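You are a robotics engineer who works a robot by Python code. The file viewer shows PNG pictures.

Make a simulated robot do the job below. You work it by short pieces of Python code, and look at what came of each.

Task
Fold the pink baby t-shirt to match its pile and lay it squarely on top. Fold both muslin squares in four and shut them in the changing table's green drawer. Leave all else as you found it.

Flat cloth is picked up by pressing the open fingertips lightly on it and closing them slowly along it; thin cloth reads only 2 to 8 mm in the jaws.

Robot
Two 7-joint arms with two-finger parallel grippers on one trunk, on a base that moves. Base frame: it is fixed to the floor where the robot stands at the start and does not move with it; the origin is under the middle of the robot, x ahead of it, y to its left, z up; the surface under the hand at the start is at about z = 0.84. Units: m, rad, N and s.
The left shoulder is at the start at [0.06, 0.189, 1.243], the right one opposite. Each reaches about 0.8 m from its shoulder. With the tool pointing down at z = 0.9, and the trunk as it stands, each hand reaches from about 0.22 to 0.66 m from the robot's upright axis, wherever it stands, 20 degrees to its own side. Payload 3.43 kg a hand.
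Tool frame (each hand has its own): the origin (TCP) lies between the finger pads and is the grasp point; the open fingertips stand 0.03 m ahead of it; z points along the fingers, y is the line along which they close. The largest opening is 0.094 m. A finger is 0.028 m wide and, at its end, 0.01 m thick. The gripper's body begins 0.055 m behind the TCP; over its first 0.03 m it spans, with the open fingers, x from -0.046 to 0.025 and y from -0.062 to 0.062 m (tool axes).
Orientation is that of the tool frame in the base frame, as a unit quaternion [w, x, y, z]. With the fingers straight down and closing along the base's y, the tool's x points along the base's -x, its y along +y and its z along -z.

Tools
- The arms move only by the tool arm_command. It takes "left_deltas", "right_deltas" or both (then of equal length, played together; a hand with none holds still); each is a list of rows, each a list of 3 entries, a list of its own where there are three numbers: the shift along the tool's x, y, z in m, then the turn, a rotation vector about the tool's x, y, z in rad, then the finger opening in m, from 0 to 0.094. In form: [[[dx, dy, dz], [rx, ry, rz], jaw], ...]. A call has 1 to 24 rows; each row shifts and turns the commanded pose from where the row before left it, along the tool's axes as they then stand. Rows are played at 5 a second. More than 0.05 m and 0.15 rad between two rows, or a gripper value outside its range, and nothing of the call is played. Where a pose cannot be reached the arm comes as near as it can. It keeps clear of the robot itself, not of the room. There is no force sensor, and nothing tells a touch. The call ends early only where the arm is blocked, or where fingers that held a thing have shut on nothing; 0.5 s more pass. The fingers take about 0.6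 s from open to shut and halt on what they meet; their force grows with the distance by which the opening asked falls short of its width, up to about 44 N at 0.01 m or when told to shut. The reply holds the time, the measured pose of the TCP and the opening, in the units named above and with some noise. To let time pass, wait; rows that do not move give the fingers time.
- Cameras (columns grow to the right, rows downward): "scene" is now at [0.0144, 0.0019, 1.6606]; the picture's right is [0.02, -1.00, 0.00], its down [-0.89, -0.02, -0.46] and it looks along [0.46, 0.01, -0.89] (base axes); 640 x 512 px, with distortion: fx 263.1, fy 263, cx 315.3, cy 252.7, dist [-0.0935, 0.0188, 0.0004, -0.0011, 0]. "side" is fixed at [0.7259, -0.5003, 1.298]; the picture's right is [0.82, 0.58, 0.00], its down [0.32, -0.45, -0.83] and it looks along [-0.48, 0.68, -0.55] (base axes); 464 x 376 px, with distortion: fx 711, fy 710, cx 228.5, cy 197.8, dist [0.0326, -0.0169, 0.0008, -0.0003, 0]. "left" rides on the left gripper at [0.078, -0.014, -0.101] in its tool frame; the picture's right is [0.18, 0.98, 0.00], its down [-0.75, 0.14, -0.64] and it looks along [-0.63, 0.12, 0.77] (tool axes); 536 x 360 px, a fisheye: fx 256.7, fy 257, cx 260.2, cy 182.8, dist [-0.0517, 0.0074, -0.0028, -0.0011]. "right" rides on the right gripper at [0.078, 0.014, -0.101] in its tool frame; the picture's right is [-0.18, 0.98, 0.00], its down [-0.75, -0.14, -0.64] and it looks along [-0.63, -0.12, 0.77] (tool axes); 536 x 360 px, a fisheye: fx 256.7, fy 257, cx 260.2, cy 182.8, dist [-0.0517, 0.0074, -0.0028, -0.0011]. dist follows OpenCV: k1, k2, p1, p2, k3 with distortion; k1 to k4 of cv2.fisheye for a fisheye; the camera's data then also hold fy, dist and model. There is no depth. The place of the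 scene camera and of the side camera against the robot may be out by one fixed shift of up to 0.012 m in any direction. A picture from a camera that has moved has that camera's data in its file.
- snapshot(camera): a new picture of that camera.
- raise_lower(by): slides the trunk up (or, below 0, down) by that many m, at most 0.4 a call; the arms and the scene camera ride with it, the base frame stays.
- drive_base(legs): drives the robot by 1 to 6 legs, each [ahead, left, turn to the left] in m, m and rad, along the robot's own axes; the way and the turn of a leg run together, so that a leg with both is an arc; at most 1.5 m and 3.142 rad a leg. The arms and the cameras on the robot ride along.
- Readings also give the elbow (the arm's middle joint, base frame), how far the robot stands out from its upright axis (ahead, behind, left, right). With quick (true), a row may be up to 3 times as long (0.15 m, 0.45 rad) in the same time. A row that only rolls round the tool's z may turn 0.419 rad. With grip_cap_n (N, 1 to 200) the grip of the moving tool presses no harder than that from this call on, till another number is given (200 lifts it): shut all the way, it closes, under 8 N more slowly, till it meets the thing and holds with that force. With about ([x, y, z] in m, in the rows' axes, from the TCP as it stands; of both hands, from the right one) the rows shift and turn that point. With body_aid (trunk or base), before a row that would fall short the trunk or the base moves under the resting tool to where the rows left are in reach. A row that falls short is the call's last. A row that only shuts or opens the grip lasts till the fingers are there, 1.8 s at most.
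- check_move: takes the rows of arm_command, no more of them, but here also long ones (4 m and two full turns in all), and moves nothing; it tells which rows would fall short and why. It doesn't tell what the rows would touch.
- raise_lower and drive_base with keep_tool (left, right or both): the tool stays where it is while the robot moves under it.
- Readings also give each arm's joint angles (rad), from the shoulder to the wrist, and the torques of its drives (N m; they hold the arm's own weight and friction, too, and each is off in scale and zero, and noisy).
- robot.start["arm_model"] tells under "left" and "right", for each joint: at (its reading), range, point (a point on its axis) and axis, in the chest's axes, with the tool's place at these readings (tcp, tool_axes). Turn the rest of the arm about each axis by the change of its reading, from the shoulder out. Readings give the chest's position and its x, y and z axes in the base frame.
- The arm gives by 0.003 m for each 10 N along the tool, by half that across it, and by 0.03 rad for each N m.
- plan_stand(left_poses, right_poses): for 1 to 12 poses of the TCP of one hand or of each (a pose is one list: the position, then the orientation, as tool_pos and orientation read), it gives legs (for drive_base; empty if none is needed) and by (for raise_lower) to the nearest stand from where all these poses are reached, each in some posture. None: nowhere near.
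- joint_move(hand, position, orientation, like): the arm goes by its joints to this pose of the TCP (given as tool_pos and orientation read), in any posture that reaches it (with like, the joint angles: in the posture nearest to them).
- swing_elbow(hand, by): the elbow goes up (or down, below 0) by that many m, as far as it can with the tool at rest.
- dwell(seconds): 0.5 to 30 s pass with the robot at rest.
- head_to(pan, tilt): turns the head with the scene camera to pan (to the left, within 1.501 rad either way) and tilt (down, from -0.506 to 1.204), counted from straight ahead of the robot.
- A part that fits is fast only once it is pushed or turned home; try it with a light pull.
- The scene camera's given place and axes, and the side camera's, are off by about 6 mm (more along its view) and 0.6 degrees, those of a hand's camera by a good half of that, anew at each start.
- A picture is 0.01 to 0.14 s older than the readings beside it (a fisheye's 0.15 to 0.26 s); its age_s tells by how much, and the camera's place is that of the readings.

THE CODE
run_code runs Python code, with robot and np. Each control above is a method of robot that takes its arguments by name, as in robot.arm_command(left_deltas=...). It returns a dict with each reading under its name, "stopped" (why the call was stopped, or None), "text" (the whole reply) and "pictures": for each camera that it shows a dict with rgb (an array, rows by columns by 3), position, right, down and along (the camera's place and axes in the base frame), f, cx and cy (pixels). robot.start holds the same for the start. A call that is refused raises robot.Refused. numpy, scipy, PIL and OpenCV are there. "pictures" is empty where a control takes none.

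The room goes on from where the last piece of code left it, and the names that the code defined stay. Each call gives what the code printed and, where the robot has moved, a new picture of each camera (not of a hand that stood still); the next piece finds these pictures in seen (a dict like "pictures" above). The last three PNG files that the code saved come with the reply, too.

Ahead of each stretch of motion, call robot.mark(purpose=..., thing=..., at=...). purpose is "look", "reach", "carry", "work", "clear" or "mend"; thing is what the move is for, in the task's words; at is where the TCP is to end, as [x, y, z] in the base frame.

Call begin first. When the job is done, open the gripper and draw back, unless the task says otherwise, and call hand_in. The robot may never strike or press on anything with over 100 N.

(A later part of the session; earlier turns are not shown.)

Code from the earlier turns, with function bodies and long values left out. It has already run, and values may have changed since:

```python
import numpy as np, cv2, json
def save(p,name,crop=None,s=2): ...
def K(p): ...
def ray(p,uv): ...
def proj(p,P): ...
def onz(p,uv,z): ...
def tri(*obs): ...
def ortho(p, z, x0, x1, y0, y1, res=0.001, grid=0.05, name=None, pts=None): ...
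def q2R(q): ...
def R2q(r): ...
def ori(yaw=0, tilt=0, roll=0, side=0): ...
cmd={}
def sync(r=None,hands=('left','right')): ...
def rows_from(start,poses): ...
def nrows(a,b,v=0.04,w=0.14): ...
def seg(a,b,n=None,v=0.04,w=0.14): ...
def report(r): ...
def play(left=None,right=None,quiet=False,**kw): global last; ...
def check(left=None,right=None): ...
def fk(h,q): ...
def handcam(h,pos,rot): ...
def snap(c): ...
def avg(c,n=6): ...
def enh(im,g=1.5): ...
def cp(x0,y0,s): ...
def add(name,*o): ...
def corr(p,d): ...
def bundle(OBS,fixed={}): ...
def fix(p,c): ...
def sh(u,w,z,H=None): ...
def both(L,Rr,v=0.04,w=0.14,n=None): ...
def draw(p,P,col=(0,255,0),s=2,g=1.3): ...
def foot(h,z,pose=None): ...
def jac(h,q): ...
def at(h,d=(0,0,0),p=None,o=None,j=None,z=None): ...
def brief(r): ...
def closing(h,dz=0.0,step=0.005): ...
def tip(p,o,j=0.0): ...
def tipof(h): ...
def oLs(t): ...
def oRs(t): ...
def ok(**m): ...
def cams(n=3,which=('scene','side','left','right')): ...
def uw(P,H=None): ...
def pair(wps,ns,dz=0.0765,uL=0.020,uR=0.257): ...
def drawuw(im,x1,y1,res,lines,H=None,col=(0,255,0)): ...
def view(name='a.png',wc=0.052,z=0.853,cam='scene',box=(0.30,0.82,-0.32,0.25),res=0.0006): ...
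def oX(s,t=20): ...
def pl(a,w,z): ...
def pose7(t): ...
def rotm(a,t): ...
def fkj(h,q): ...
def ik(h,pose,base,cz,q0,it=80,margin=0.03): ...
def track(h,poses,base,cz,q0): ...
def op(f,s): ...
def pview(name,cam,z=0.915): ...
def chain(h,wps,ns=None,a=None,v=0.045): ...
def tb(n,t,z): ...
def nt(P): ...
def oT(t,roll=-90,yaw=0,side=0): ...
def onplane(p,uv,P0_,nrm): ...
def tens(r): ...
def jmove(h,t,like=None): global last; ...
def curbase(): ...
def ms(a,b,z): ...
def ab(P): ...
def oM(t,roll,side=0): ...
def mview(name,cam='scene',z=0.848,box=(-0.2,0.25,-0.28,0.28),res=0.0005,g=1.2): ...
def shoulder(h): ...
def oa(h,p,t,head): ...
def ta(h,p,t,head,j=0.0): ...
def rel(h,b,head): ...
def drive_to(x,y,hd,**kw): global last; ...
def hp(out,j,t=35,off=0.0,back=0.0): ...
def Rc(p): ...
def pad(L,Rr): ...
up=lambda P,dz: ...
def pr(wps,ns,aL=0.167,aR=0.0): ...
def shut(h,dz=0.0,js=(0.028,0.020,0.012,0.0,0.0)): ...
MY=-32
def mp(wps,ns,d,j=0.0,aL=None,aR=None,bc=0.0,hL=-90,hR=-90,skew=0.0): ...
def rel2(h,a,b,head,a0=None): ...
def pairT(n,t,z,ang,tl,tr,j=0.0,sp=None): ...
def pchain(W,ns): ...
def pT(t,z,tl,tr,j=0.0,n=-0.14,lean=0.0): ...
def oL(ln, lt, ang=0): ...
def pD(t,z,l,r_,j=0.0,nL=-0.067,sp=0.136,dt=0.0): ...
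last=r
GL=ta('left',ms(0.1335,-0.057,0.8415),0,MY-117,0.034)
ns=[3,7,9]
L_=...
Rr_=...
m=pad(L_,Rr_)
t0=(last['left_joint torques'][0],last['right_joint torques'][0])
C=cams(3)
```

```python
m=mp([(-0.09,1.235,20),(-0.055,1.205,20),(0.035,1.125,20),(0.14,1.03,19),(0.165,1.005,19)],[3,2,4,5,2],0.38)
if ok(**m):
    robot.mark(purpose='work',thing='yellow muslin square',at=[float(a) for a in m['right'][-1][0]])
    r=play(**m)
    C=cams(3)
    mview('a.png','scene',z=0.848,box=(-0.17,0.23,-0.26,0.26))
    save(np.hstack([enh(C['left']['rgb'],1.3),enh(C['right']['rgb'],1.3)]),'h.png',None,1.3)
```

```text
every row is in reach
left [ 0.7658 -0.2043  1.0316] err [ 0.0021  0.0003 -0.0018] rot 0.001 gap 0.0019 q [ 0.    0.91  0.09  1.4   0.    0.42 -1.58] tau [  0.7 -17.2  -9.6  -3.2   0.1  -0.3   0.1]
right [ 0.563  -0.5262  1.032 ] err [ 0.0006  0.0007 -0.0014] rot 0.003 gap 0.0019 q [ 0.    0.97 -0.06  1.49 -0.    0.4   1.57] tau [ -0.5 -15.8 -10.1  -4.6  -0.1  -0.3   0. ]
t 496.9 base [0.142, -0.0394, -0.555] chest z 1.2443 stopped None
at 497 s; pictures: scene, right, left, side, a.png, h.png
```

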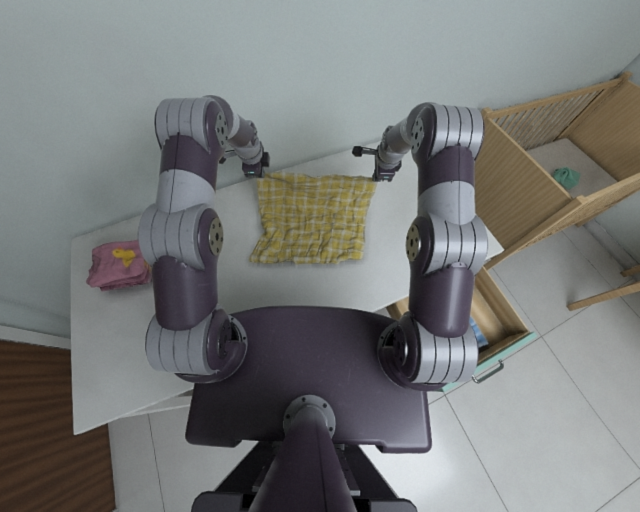

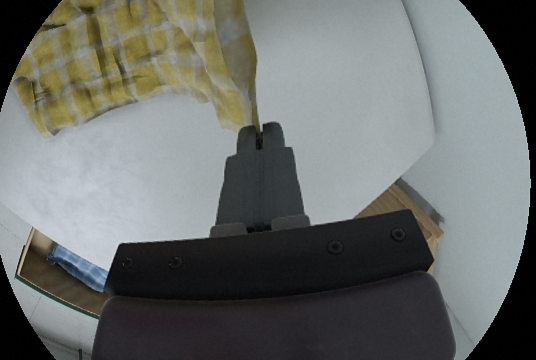

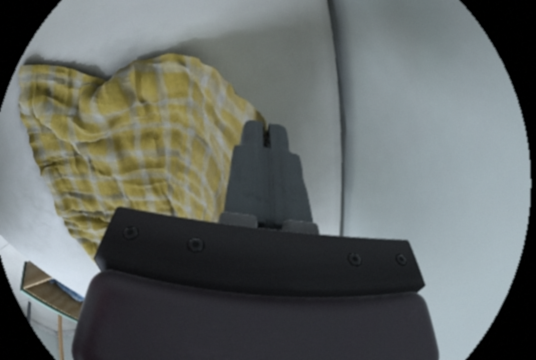

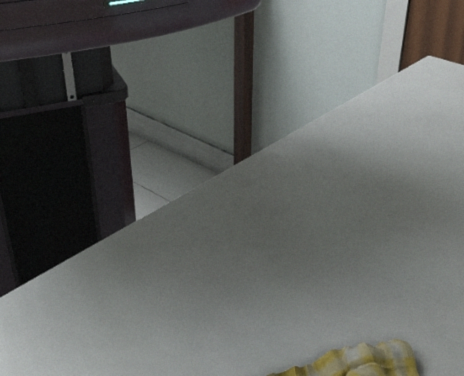

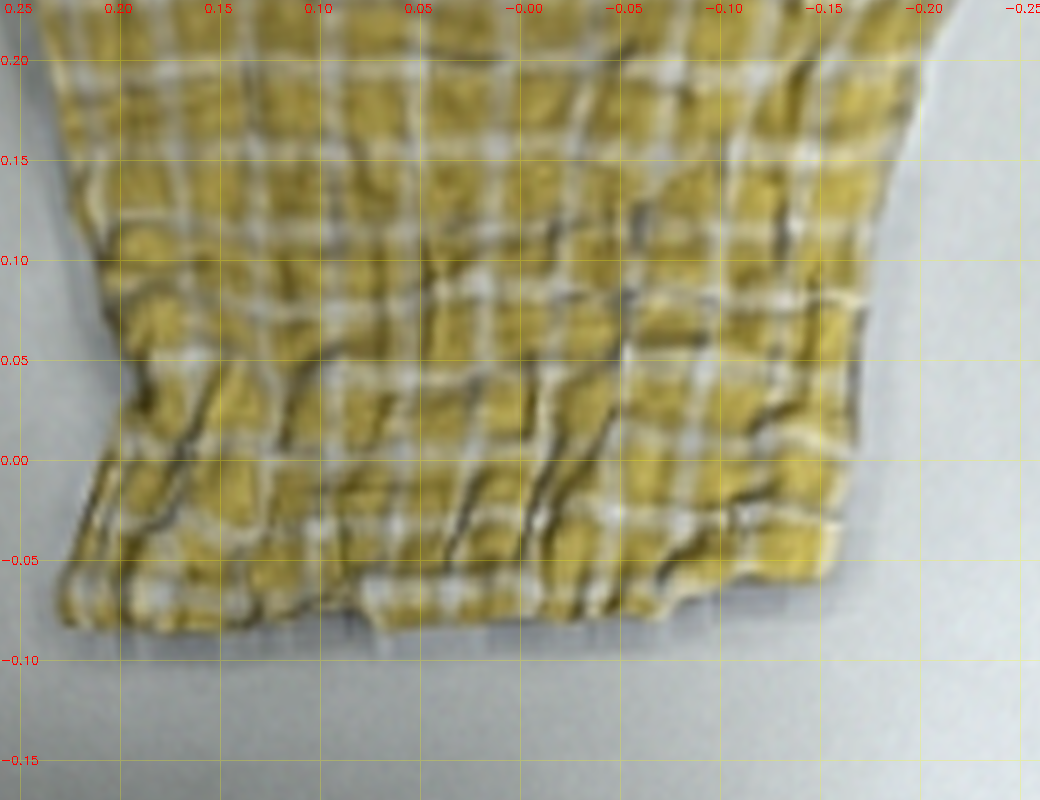

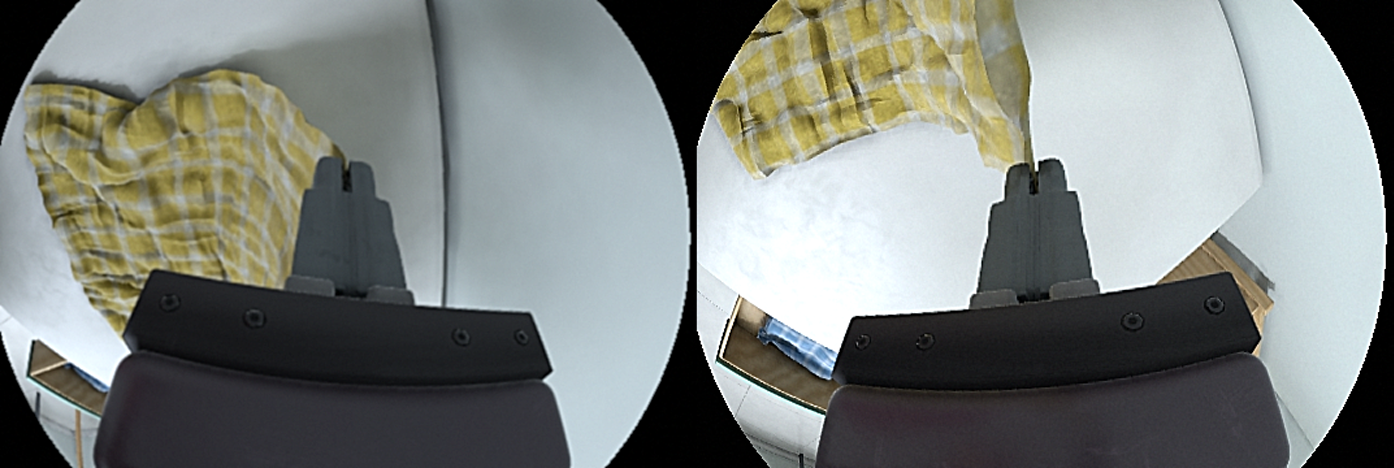

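```python
save(enh(C['right']['rgb'],1.3),'r.png',(0,10,200,160),5)
m=mp([(0.09,0.985,13),(0.015,0.948,8),(-0.042,0.902,4),(-0.068,0.868,0)],[4,4,3,3],0.378,bc=0.042,skew=-0.003)
if ok(**m):
    robot.mark(purpose='work',thing='yellow muslin square',at=[float(a) for a in m['right'][-1][0]])
    r=play(**m)
    C=cams(3)
    mview('a.png','scene',z=0.85,box=(-0.17,0.23,-0.24,0.28))
    save(np.hstack([enh(C['left']['rgb'],1.3),enh(C['right']['rgb'],1.3)]),'h.png',None,1.3)
```

```text
every row is in reach
left [ 0.5956 -0.0494  0.897 ] err [ 0.002   0.0006 -0.001 ] rot 0.003 gap 0.0019 q [ 0.13  0.83  0.41  1.84 -0.02  0.06 -1.68] tau [  0.7 -14.   -6.8   0.3   0.1   0.2   0.1]
right [ 0.3991 -0.3736  0.8968] err [ 0.0007  0.0001 -0.0012] rot 0.004 gap 0.0019 q [-0.13  0.92  0.25  1.92  0.05  0.05  1.64] tau [ -0.9 -12.4  -7.4  -1.2  -0.1   0.1   0. ]
t 500.3 base [0.142, -0.0394, -0.555] chest z 1.2442 stopped None
at 500 s; pictures: scene, right, left, side, r.png, a.png, h.png
```

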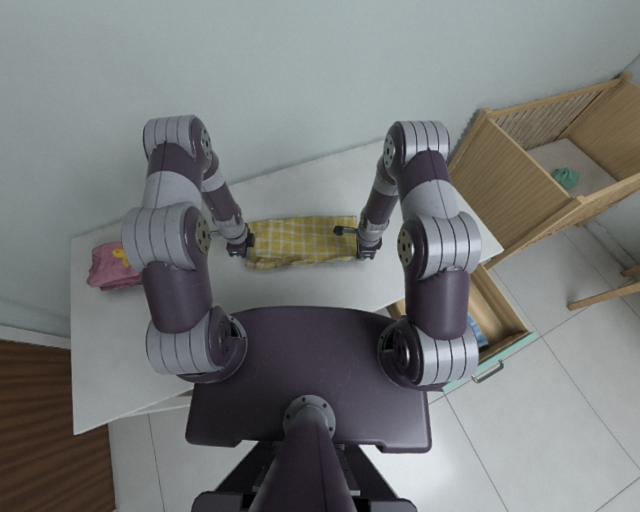

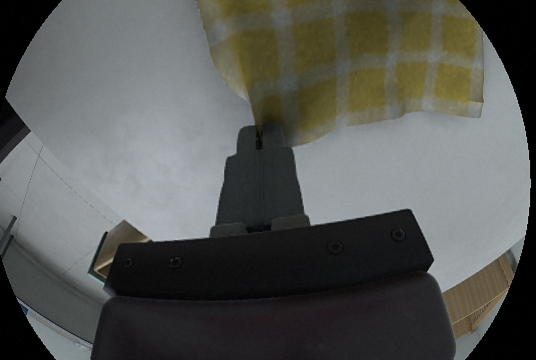

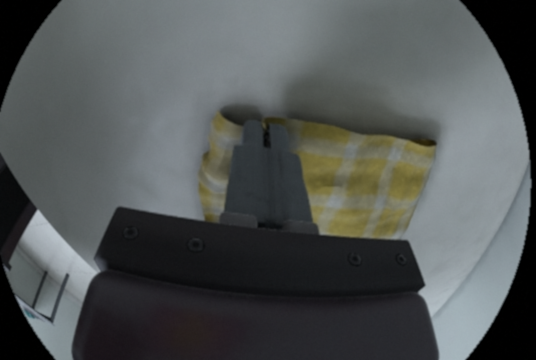

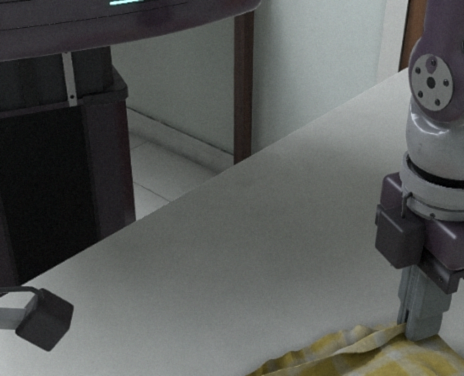

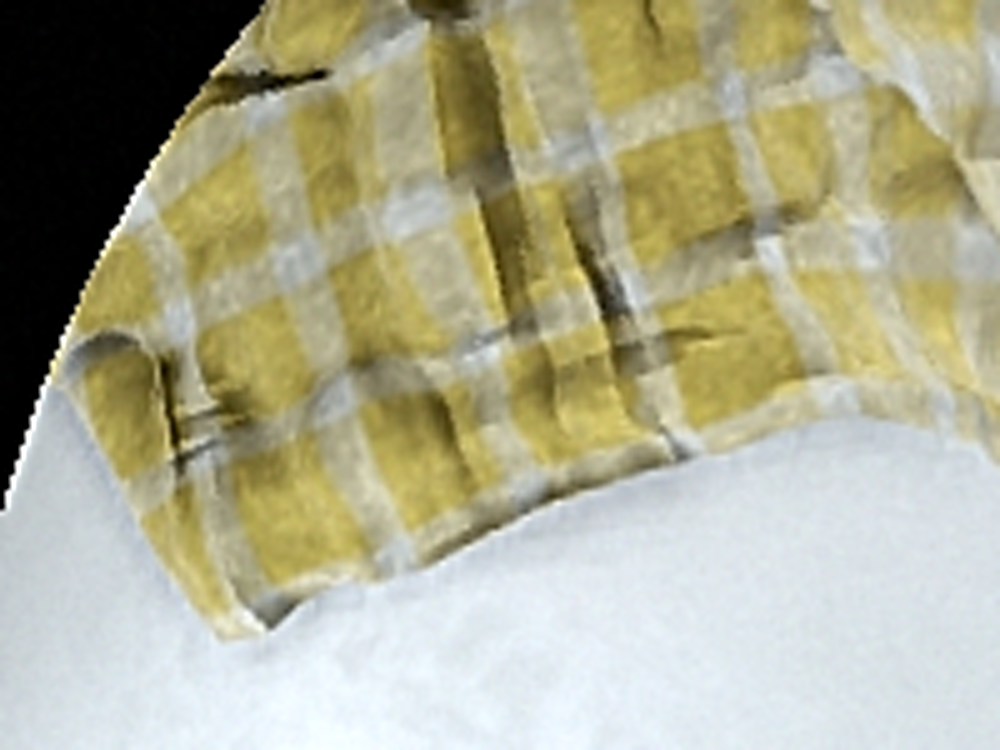

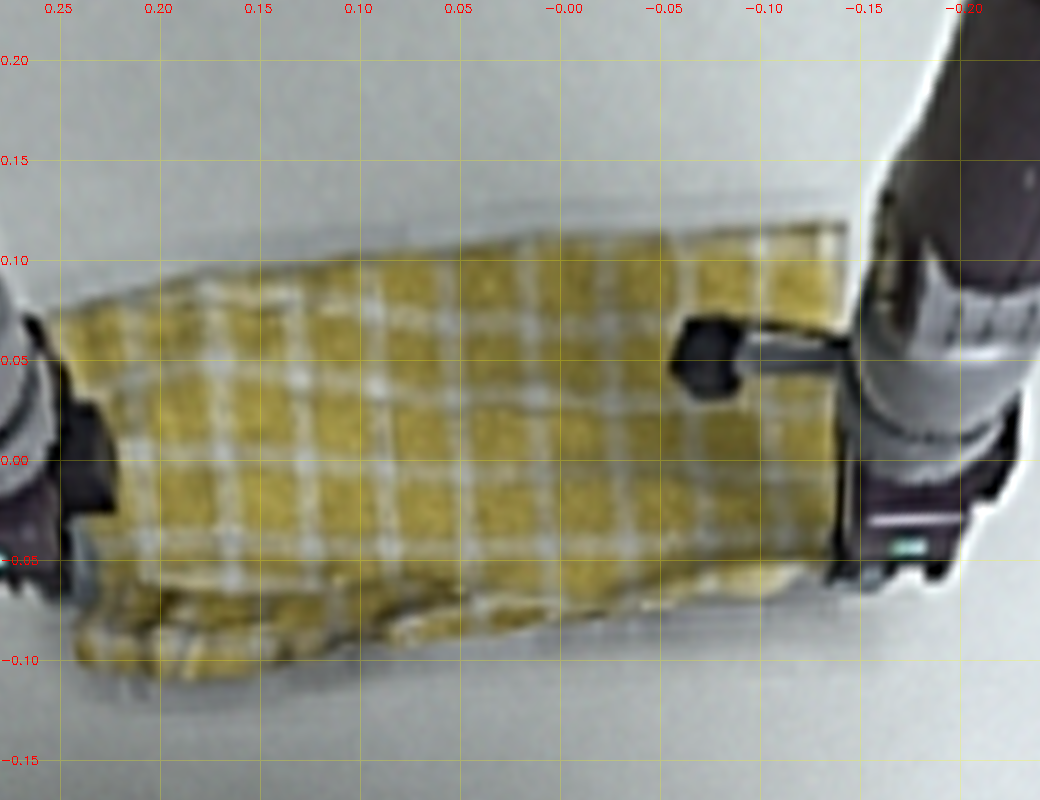

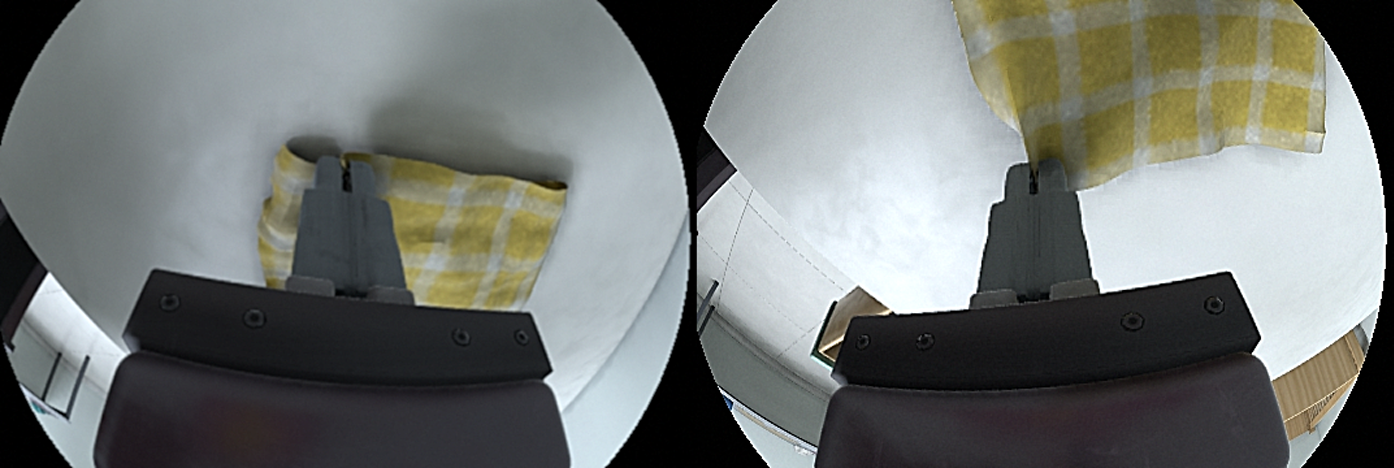

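```python
m=mp([(-0.066,0.876,0),(-0.068,0.864,0)],[3,2],0.366,bc=0.052,skew=-0.02,hL=-85,hR=-85)
if ok(**m):
    robot.mark(purpose='work',thing='yellow muslin square',at=[float(a) for a in m['right'][-1][0]])
    r=play(**m)
    C=cams(3)
    mview('a.png','scene',z=0.85,box=(-0.17,0.23,-0.24,0.28))
    save(np.hstack([enh(C['left']['rgb'],1.3),enh(C['right']['rgb'],1.3)]),'h.png',None,1.3)
```

```text
every row is in reach
left [ 0.5835 -0.0372  0.8931] err [ 0.0022  0.0004 -0.0009] rot 0.000 gap 0.0019 q [ 0.15  0.82  0.44  1.87 -0.    0.01 -1.63] tau [  0.6 -12.9  -6.8   0.    0.2   0.    0.1]
right [ 0.4223 -0.3688  0.894 ] err [0.001  0.0004 0.    ] rot 0.002 gap 0.0019 q [-0.16  0.96  0.22  1.84  0.01  0.12  1.63] tau [ -0.6 -13.2  -7.4  -1.4  -0.2   0.1   0. ]
t 501.8 base [0.142, -0.0394, -0.555] chest z 1.2442 stopped None
at 502 s; pictures: scene, right, left, side, a.png, h.png
```

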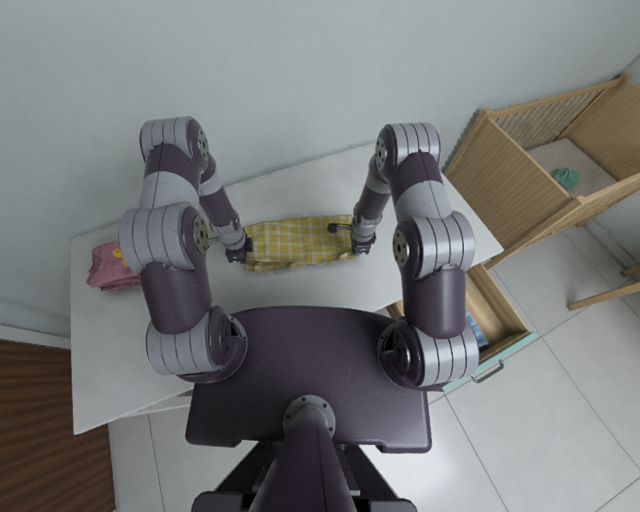

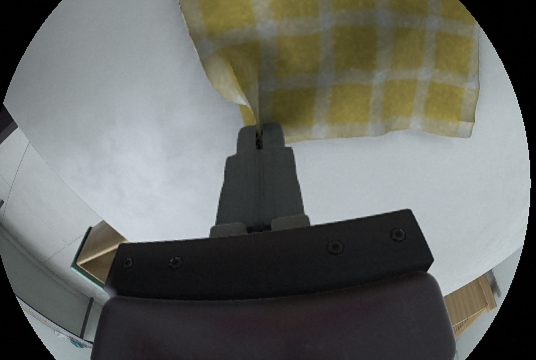

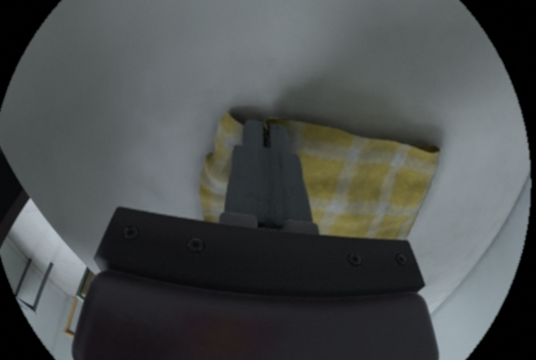

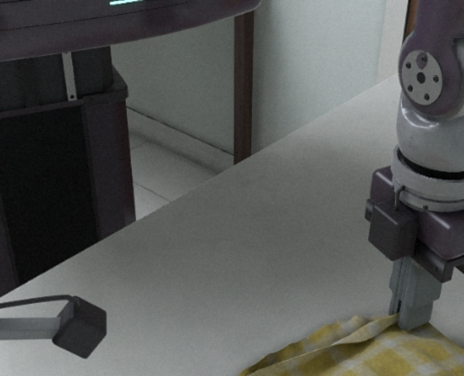

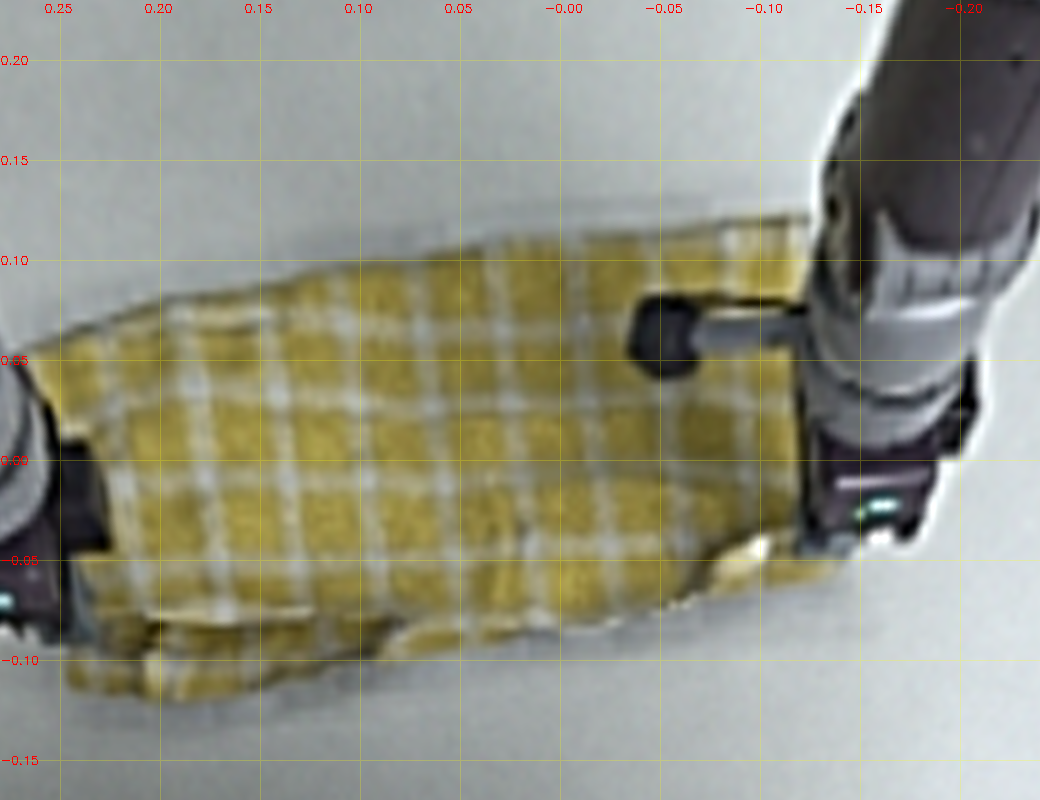

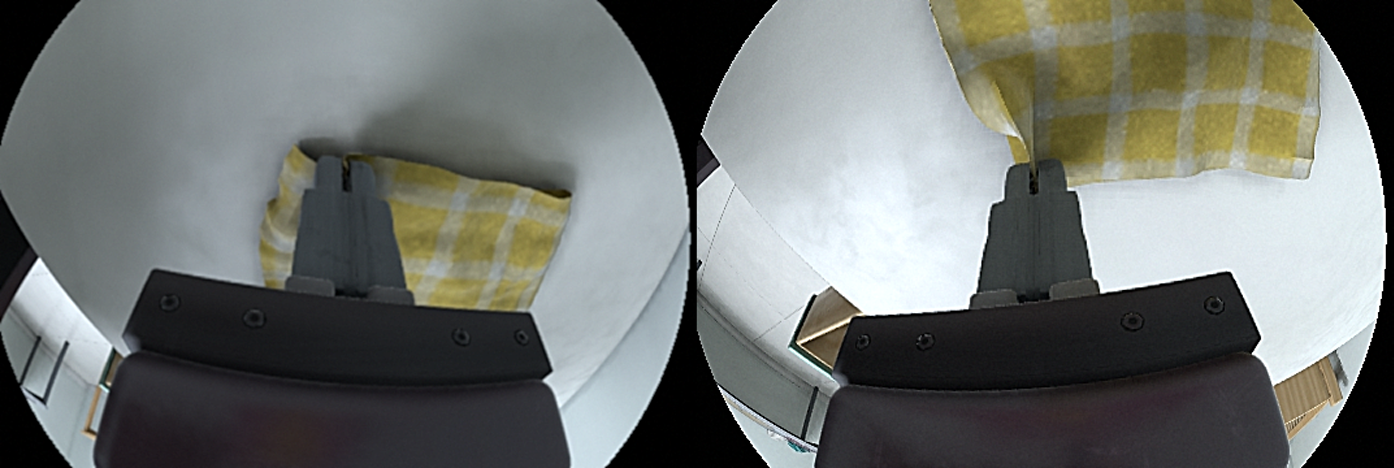

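```python
def rel3(h,a,b,head,sw):
    return chain(h,[ta(h,ms(a,b,0.858),0,head),ta(h,ms(a-0.002,b,0.858),0,head,0.018),ta(h,ms(a-sw,b,0.859),-2,head,0.02),ta(h,ms(a-sw-0.003,b,0.90),-3,head,0.02)],[1,2,3,2])
L_=rel3('left',-0.088,0.235,MY-85,0.027); Rr_=rel3('right',-0.048,-0.131,MY-85,0.02)
HL=tip(ms(0.10,-0.085,0.965),ori(MY,2),0.04); HR=tip(ms(-0.055,-0.135,0.965),ori(MY,5),0.04)
L_+=chain('left',[ta('left',ms(-0.08,0.21,0.955),-2,MY-75,0.028),HL],[2,11],a=L_[-1]); Rr_+=chain('right',[ta('right',ms(-0.065,-0.135,0.955),-2,MY-75,0.028),HR],[2,11],a=Rr_[-1])
m=pad(L_,Rr_); print(len(L_),len(Rr_))
if ok(**m):
    robot.mark(purpose='clear',thing='yellow muslin square',at=[float(a) for a in HR[0]])
    r=play(**m)
    C=cams(4)
    mview('a.png','right',z=0.85,box=(-0.14,0.16,-0.2,0.3),res=0.0005)
    save(np.hstack([enh(C['left']['rgb'],1.3),enh(C['right']['rgb'],1.3)]),'h.png',None,1.5)
```

```text
21 21
left hand would fall short: row 21 (row 21: joint 6 at its end (1 is at the shoulder); short by 0.006 m and 0.017 rad; the last pose is in reach with the trunk moved by 0.05 m; with body_aid the robot looks for a place from which the rows are in reach)
at 502 s; pictures: scene, side
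```

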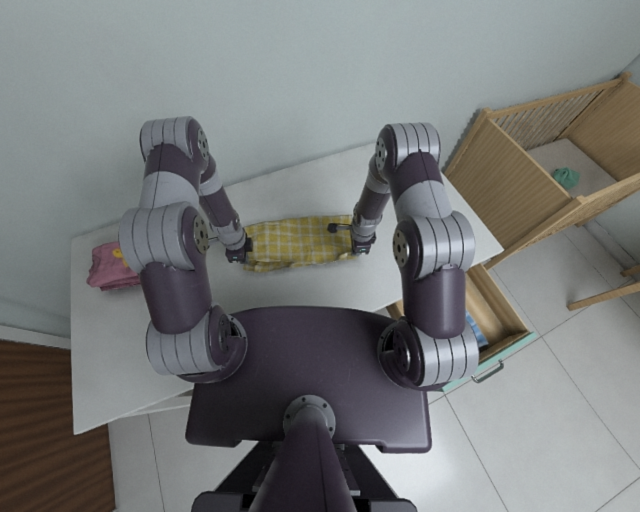

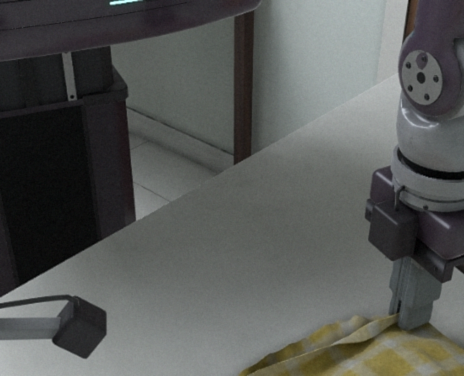

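```python
L_=rel3('left',-0.088,0.235,MY-85,0.027); Rr_=rel3('right',-0.048,-0.131,MY-85,0.02)
HL=tip(ms(0.10,-0.055,0.955),ori(MY+4,2),0.04); HR=tip(ms(-0.055,-0.135,0.955),ori(MY+4,7),0.04)
L_+=chain('left',[ta('left',ms(-0.08,0.21,0.95),-2,MY-75,0.028),HL],[2,11],a=L_[-1]); Rr_+=chain('right',[ta('right',ms(-0.065,-0.135,0.95),-2,MY-75,0.028),HR],[2,11],a=Rr_[-1])
m=pad(L_,Rr_); print(len(L_),len(Rr_))
if ok(**m):
    robot.mark(purpose='clear',thing='yellow muslin square',at=[float(a) for a in HR[0]])
    r=play(**m)
    C=cams(4)
    mview('a.png','right',z=0.85,box=(-0.14,0.16,-0.2,0.3),res=0.0005)
    save(np.hstack([enh(C['left']['rgb'],1.3),enh(C['right']['rgb'],1.3)]),'h.png',None,1.5)
```

```text
21 21
every row is in reach
left [ 0.5895 -0.3821  0.9839] err [ 0.0034  0.0005 -0.0011] rot 0.006 gap 0.0413 q [-0.46  1.18  0.08  0.94 -0.02  0.92  0.54] tau [  1.2 -18.4 -10.4  -3.6   0.2   0.    0. ]
right [ 0.4108 -0.3663  0.9847] err [ 0.0008  0.0008 -0.0001] rot 0.003 gap 0.0399 q [-0.17  0.68  0.14  2.15 -0.34  0.04  0.44] tau [ -0.8 -11.6  -7.2  -1.7  -0.1  -0.    0. ]
t 507.3 base [0.142, -0.0394, -0.555] chest z 1.2436 stopped None
at 507 s; pictures: scene, right, left, side, a.png, h.png
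```

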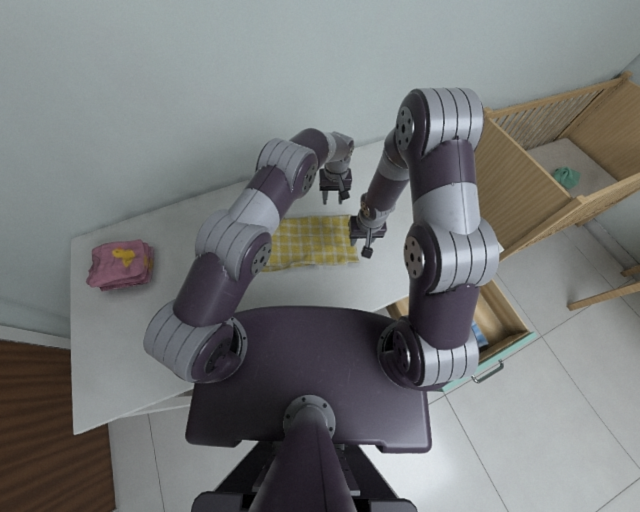

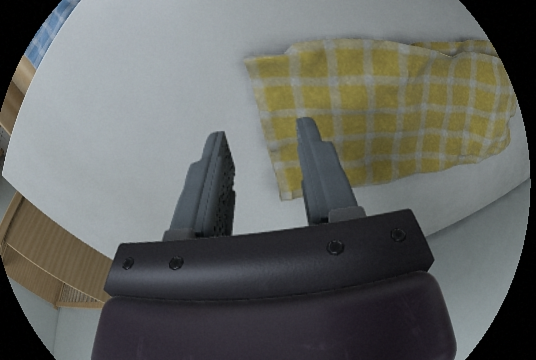

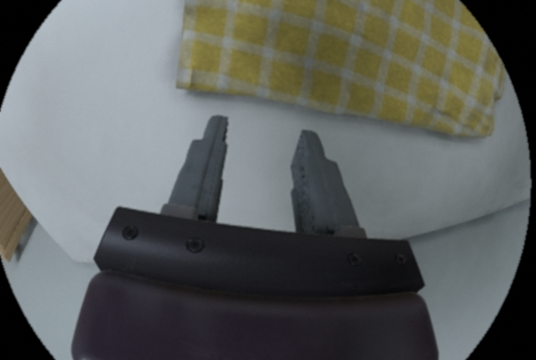

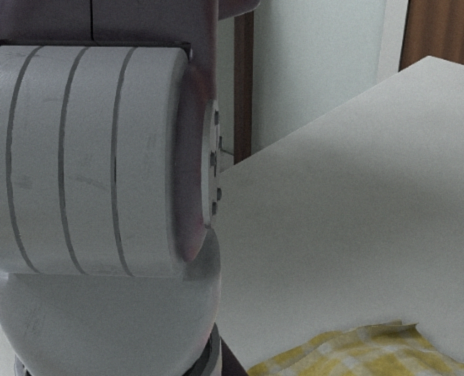

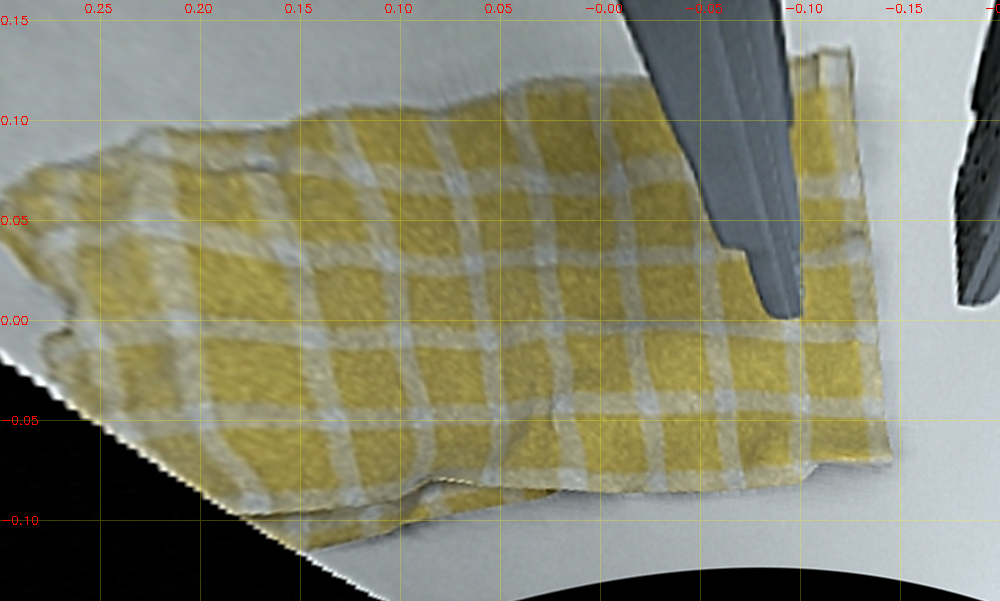

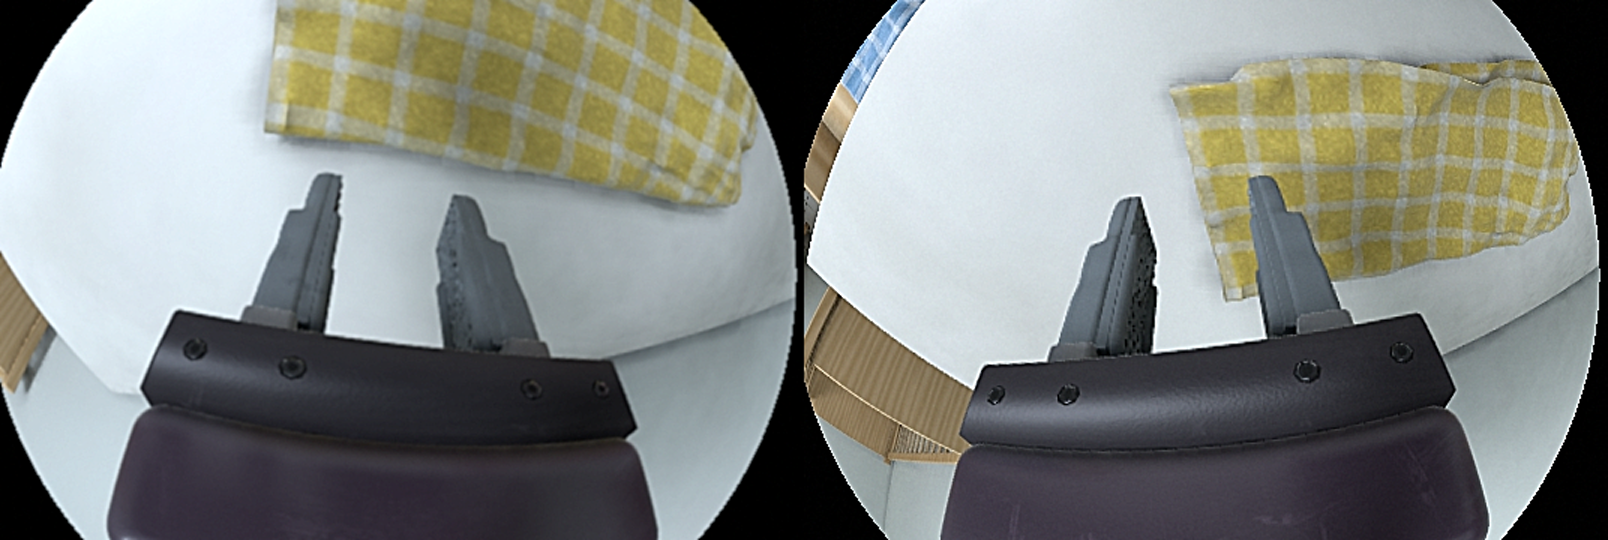

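```python
robot.mark(purpose='reach',thing='yellow muslin square',at=[float(a) for a in HR[0]])
r=drive_to(0.076,-0.105,-81,keep_tool='both'); print(r['text'][-40:])
B,cz=curbase(); print(nt([B[0],B[1],0]),ab(np.r_[shoulder('left'),0]),ab(np.r_[shoulder('right'),0]))
C=cams(4)
mview('a.png','right',z=0.85,box=(-0.11,0.15,-0.2,0.03),res=0.0003)
mview('b.png','left',z=0.85,box=(-0.11,0.15,-0.2,0.03),res=0.0003)
save(enh(C['right']['rgb'],1.3),'r.png',(210,25,370,215),5)
```

```text
left [ 0.5911 -0.3816  0.9839] err [0. 0. 0.] rot 0.000 gap 0.0413 q [ 0.76  0.62  0.44  1.65 -0.01  0.4   0.18] tau [  0.6 -13.8  -8.   -1.5   0.1  -0.1   0.1]
right [ 0.4127 -0.3655  0.9837] err [0. 0. 0.] rot 0.000 gap 0.0399 q [-1.1   1.16 -0.11  1.32 -0.03  0.66  0.19] tau [ -0.4 -17.2 -10.   -4.   -0.1  -0.1  -0. ]
t 514.7 base [0.0764, -0.1034, -1.419] chest z 1.2436 stopped None
08, 1.0]]
head pan, tilt: [0.024, 1.093]
[[-0.1808 -0.1268  0.    ]] [[-0.2989 -0.0106  0.    ]] [[-0.5855 -0.2571  0.    ]]
at 515 s; pictures: scene, side, a.png, b.png, r.png
```

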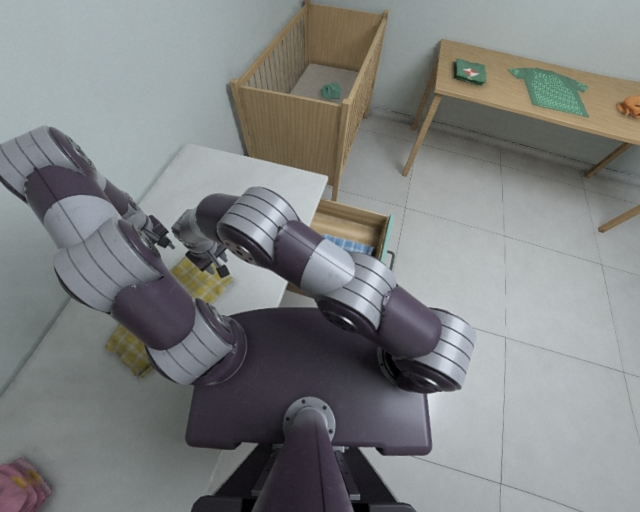

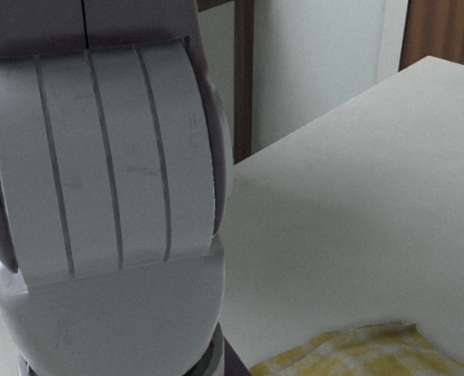

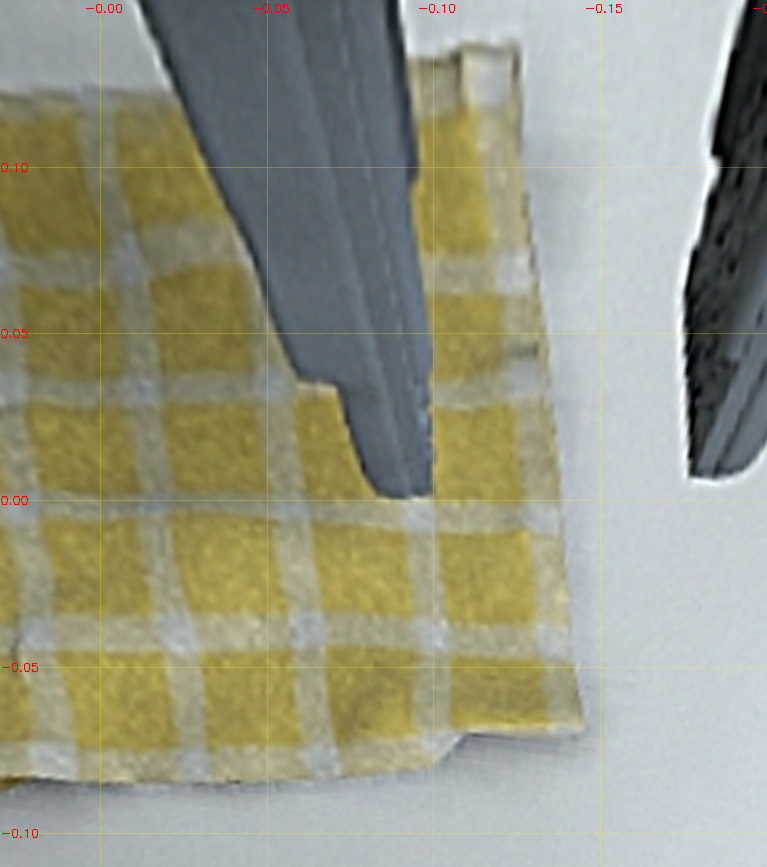

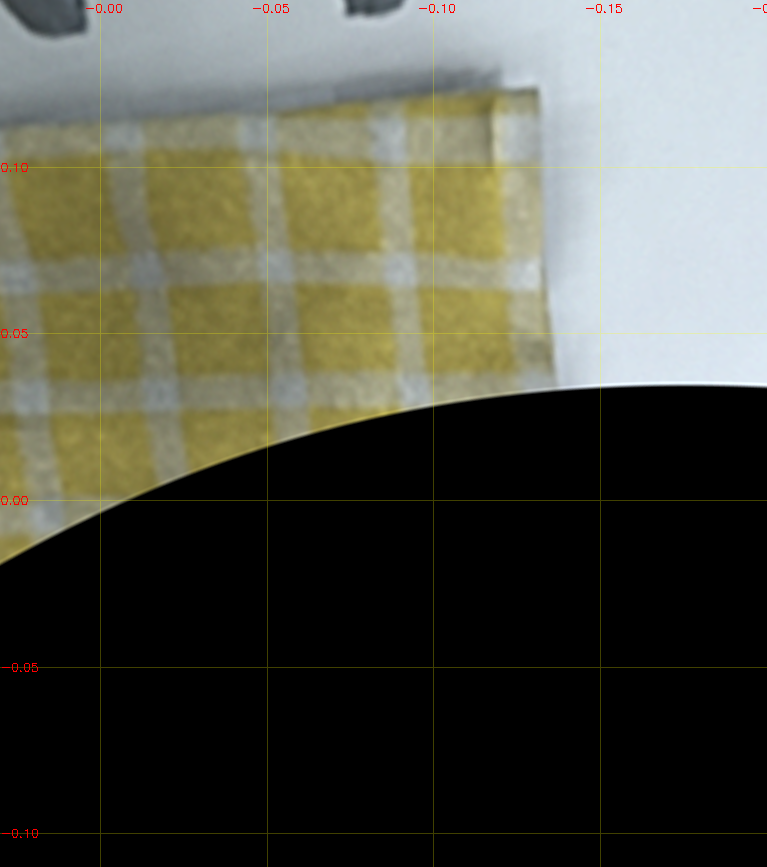

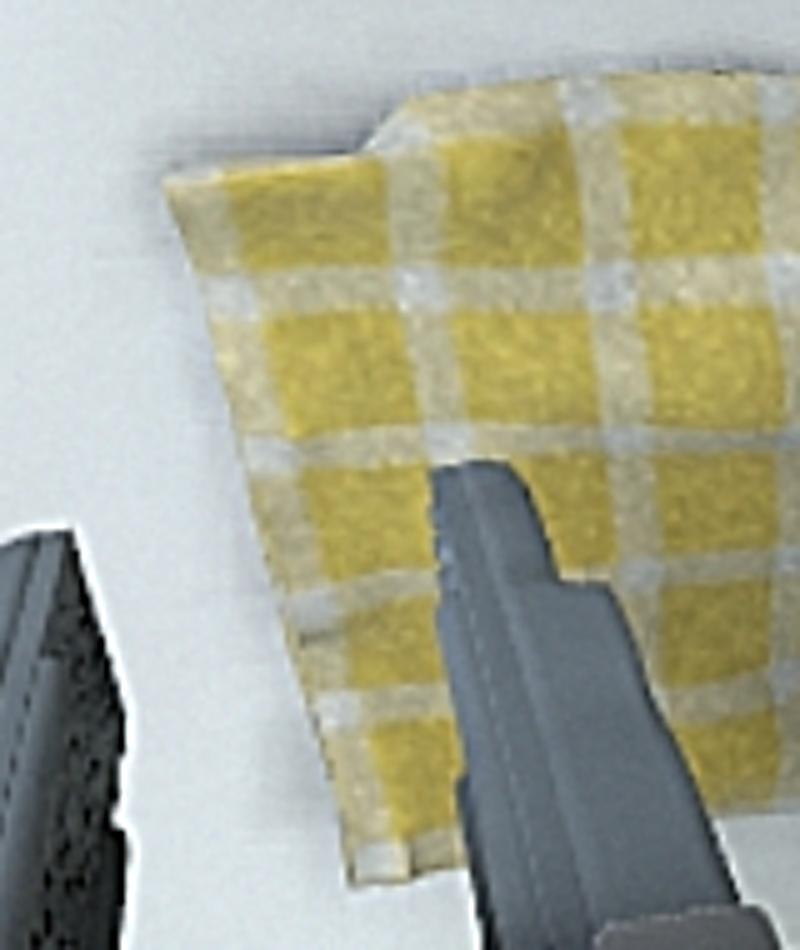

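```python
hd=MY+4.5
GL=tip(ms(0.107,-0.115,0.8405),ori(hd,-2),0.046); GR=tip(ms(-0.037,-0.123,0.8445),ori(hd,7),0.05)
m=pad(chain('left',[up(GL,0.04),up(GL,0.01),GL],[3,1,1]),chain('right',[up(GR,0.04),up(GR,0.01),GR],[3,1,1]))
if ok(**m):
    robot.mark(purpose='reach',thing='yellow muslin square',at=[float(a) for a in GR[0]])
    r=play(**m); brief(r)
    C=cams(3,('left','right')); save(np.hstack([enh(C['left']['rgb'],1.4)[30:260,130:400],enh(C['right']['rgb'],1.3)[30:260,130:400]]),'h.png',None,3)
```

```text
every row is in reach
left [ 0.5614 -0.4381  0.8723] err [-0.0007  0.0001  0.0018] rot 0.006 gap 0.0459 q [0.61 1.   0.43 1.36 0.02 0.39 0.31] tau [  0.6 -13.8  -5.9  -0.2   0.3   0.1   0. ]
right [ 0.4317 -0.3662  0.8762] err [0.0001 0.0003 0.0019] rot 0.004 gap 0.0498 q [-1.11  1.49 -0.1   0.99 -0.04  0.64  0.2 ] tau [ -0.5 -14.7  -8.8  -3.3  -0.1   0.2  -0. ]
t 516.2 base [0.0764, -0.1034, -1.419] chest z 1.244 stopped None
l z 0.8723 dz +0.0018 tau [-13.8  -5.9  -0.2] | r z 0.8762 dz +0.0019 tau [-14.7  -8.8  -3.3]
at 516 s; pictures: scene, right, left, side, h.png
```

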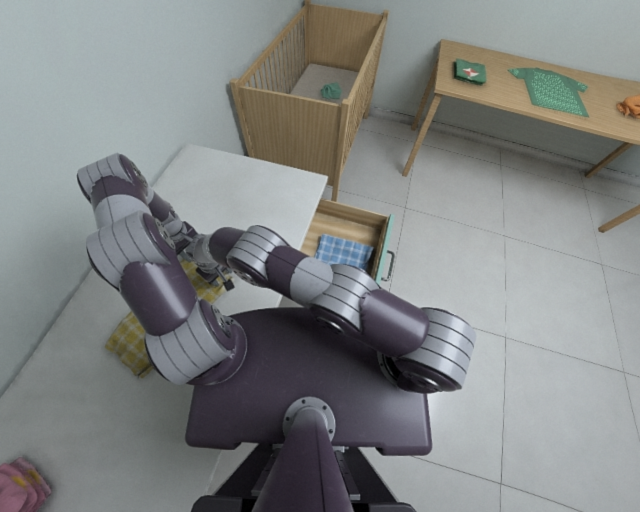

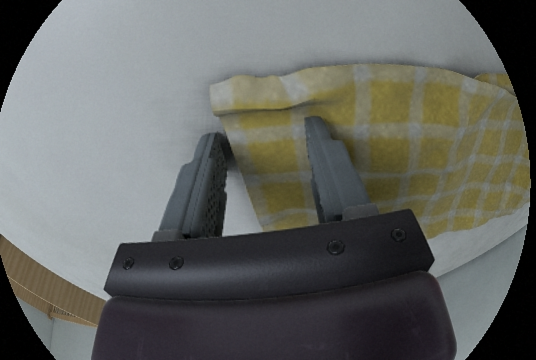

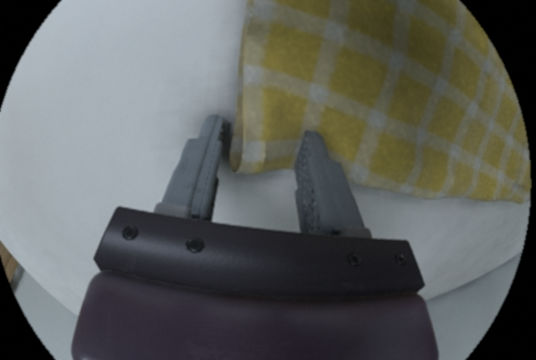

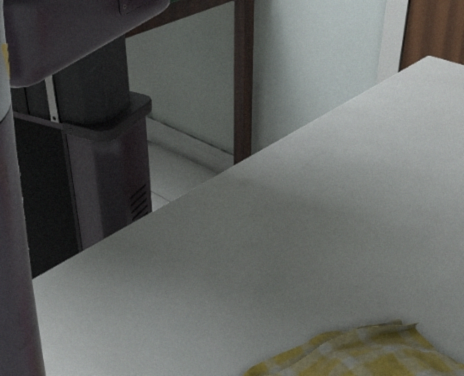

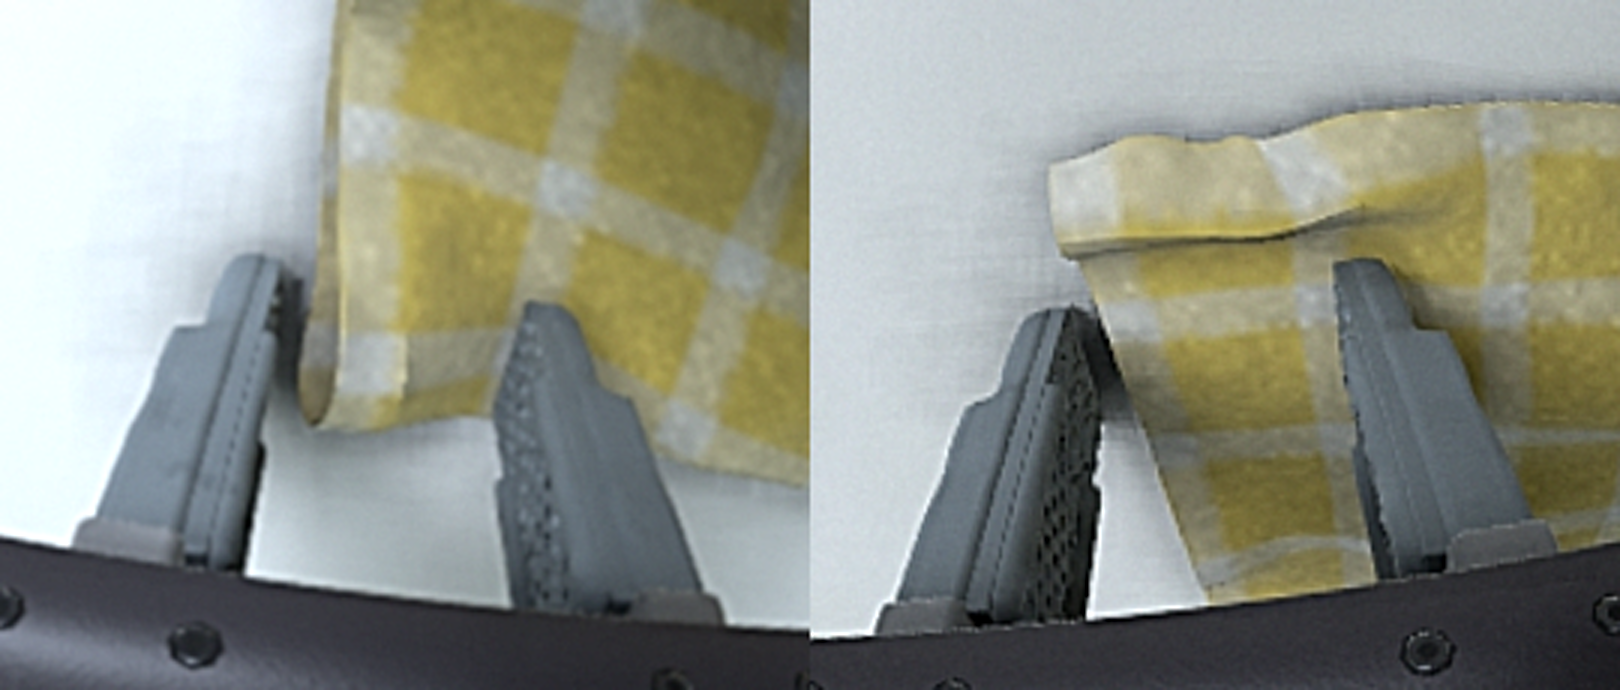

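```python
robot.mark(purpose='work',thing='yellow muslin square',at=[float(a) for a in GR[0]+[0,0,0.14]])
r=play(left=shut('left',-0.0004,(0.038,0.030,0.021,0.012,0.0,0.0)),right=shut('right',-0.0006,(0.041,0.032,0.022,0.012,0.0,0.0)),quiet=True); brief(r); print(r['left_finger_gap'],r['right_finger_gap'],r['time'])
if min(r['left_finger_gap'],r['right_finger_gap'])>0.001:
    m=both(tip(ms(0.095,-0.10,0.985),ori(hd,-1)),tip(ms(-0.047,-0.108,0.985),ori(hd,8)),n=6)
    if ok(**m):
        r=play(**m)
        C=cams(4)
        save(enh(C['right']['rgb'],1.4),'r.png',(180,10,480,240),4)
```

```text
l z 0.8724 dz +0.0023 tau [-13.   -6.5  -0.7] | r z 0.8762 dz +0.0025 tau [-13.7  -7.   -2. ]
0.0083 0.0085 518.6
every row is in reach
left [ 0.556  -0.4189  1.0153] err [-0.0034 -0.      0.0003] rot 0.001 gap 0.0076 q [0.63 0.57 0.4  1.64 0.01 0.55 0.3 ] tau [  0.8 -14.   -8.2  -1.7   0.2   0.    0. ]
right [ 0.4278 -0.3483  1.0151] err [-0.0028 -0.      0.0004] rot 0.003 gap 0.0084 q [-1.14  1.1  -0.09  1.29 -0.04  0.71  0.23] tau [ -0.5 -16.2 -10.5  -4.8  -0.1  -0.    0. ]
t 520.9 base [0.0764, -0.1034, -1.419] chest z 1.2437 stopped None
at 521 s; pictures: scene, right, left, side, r.png
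```

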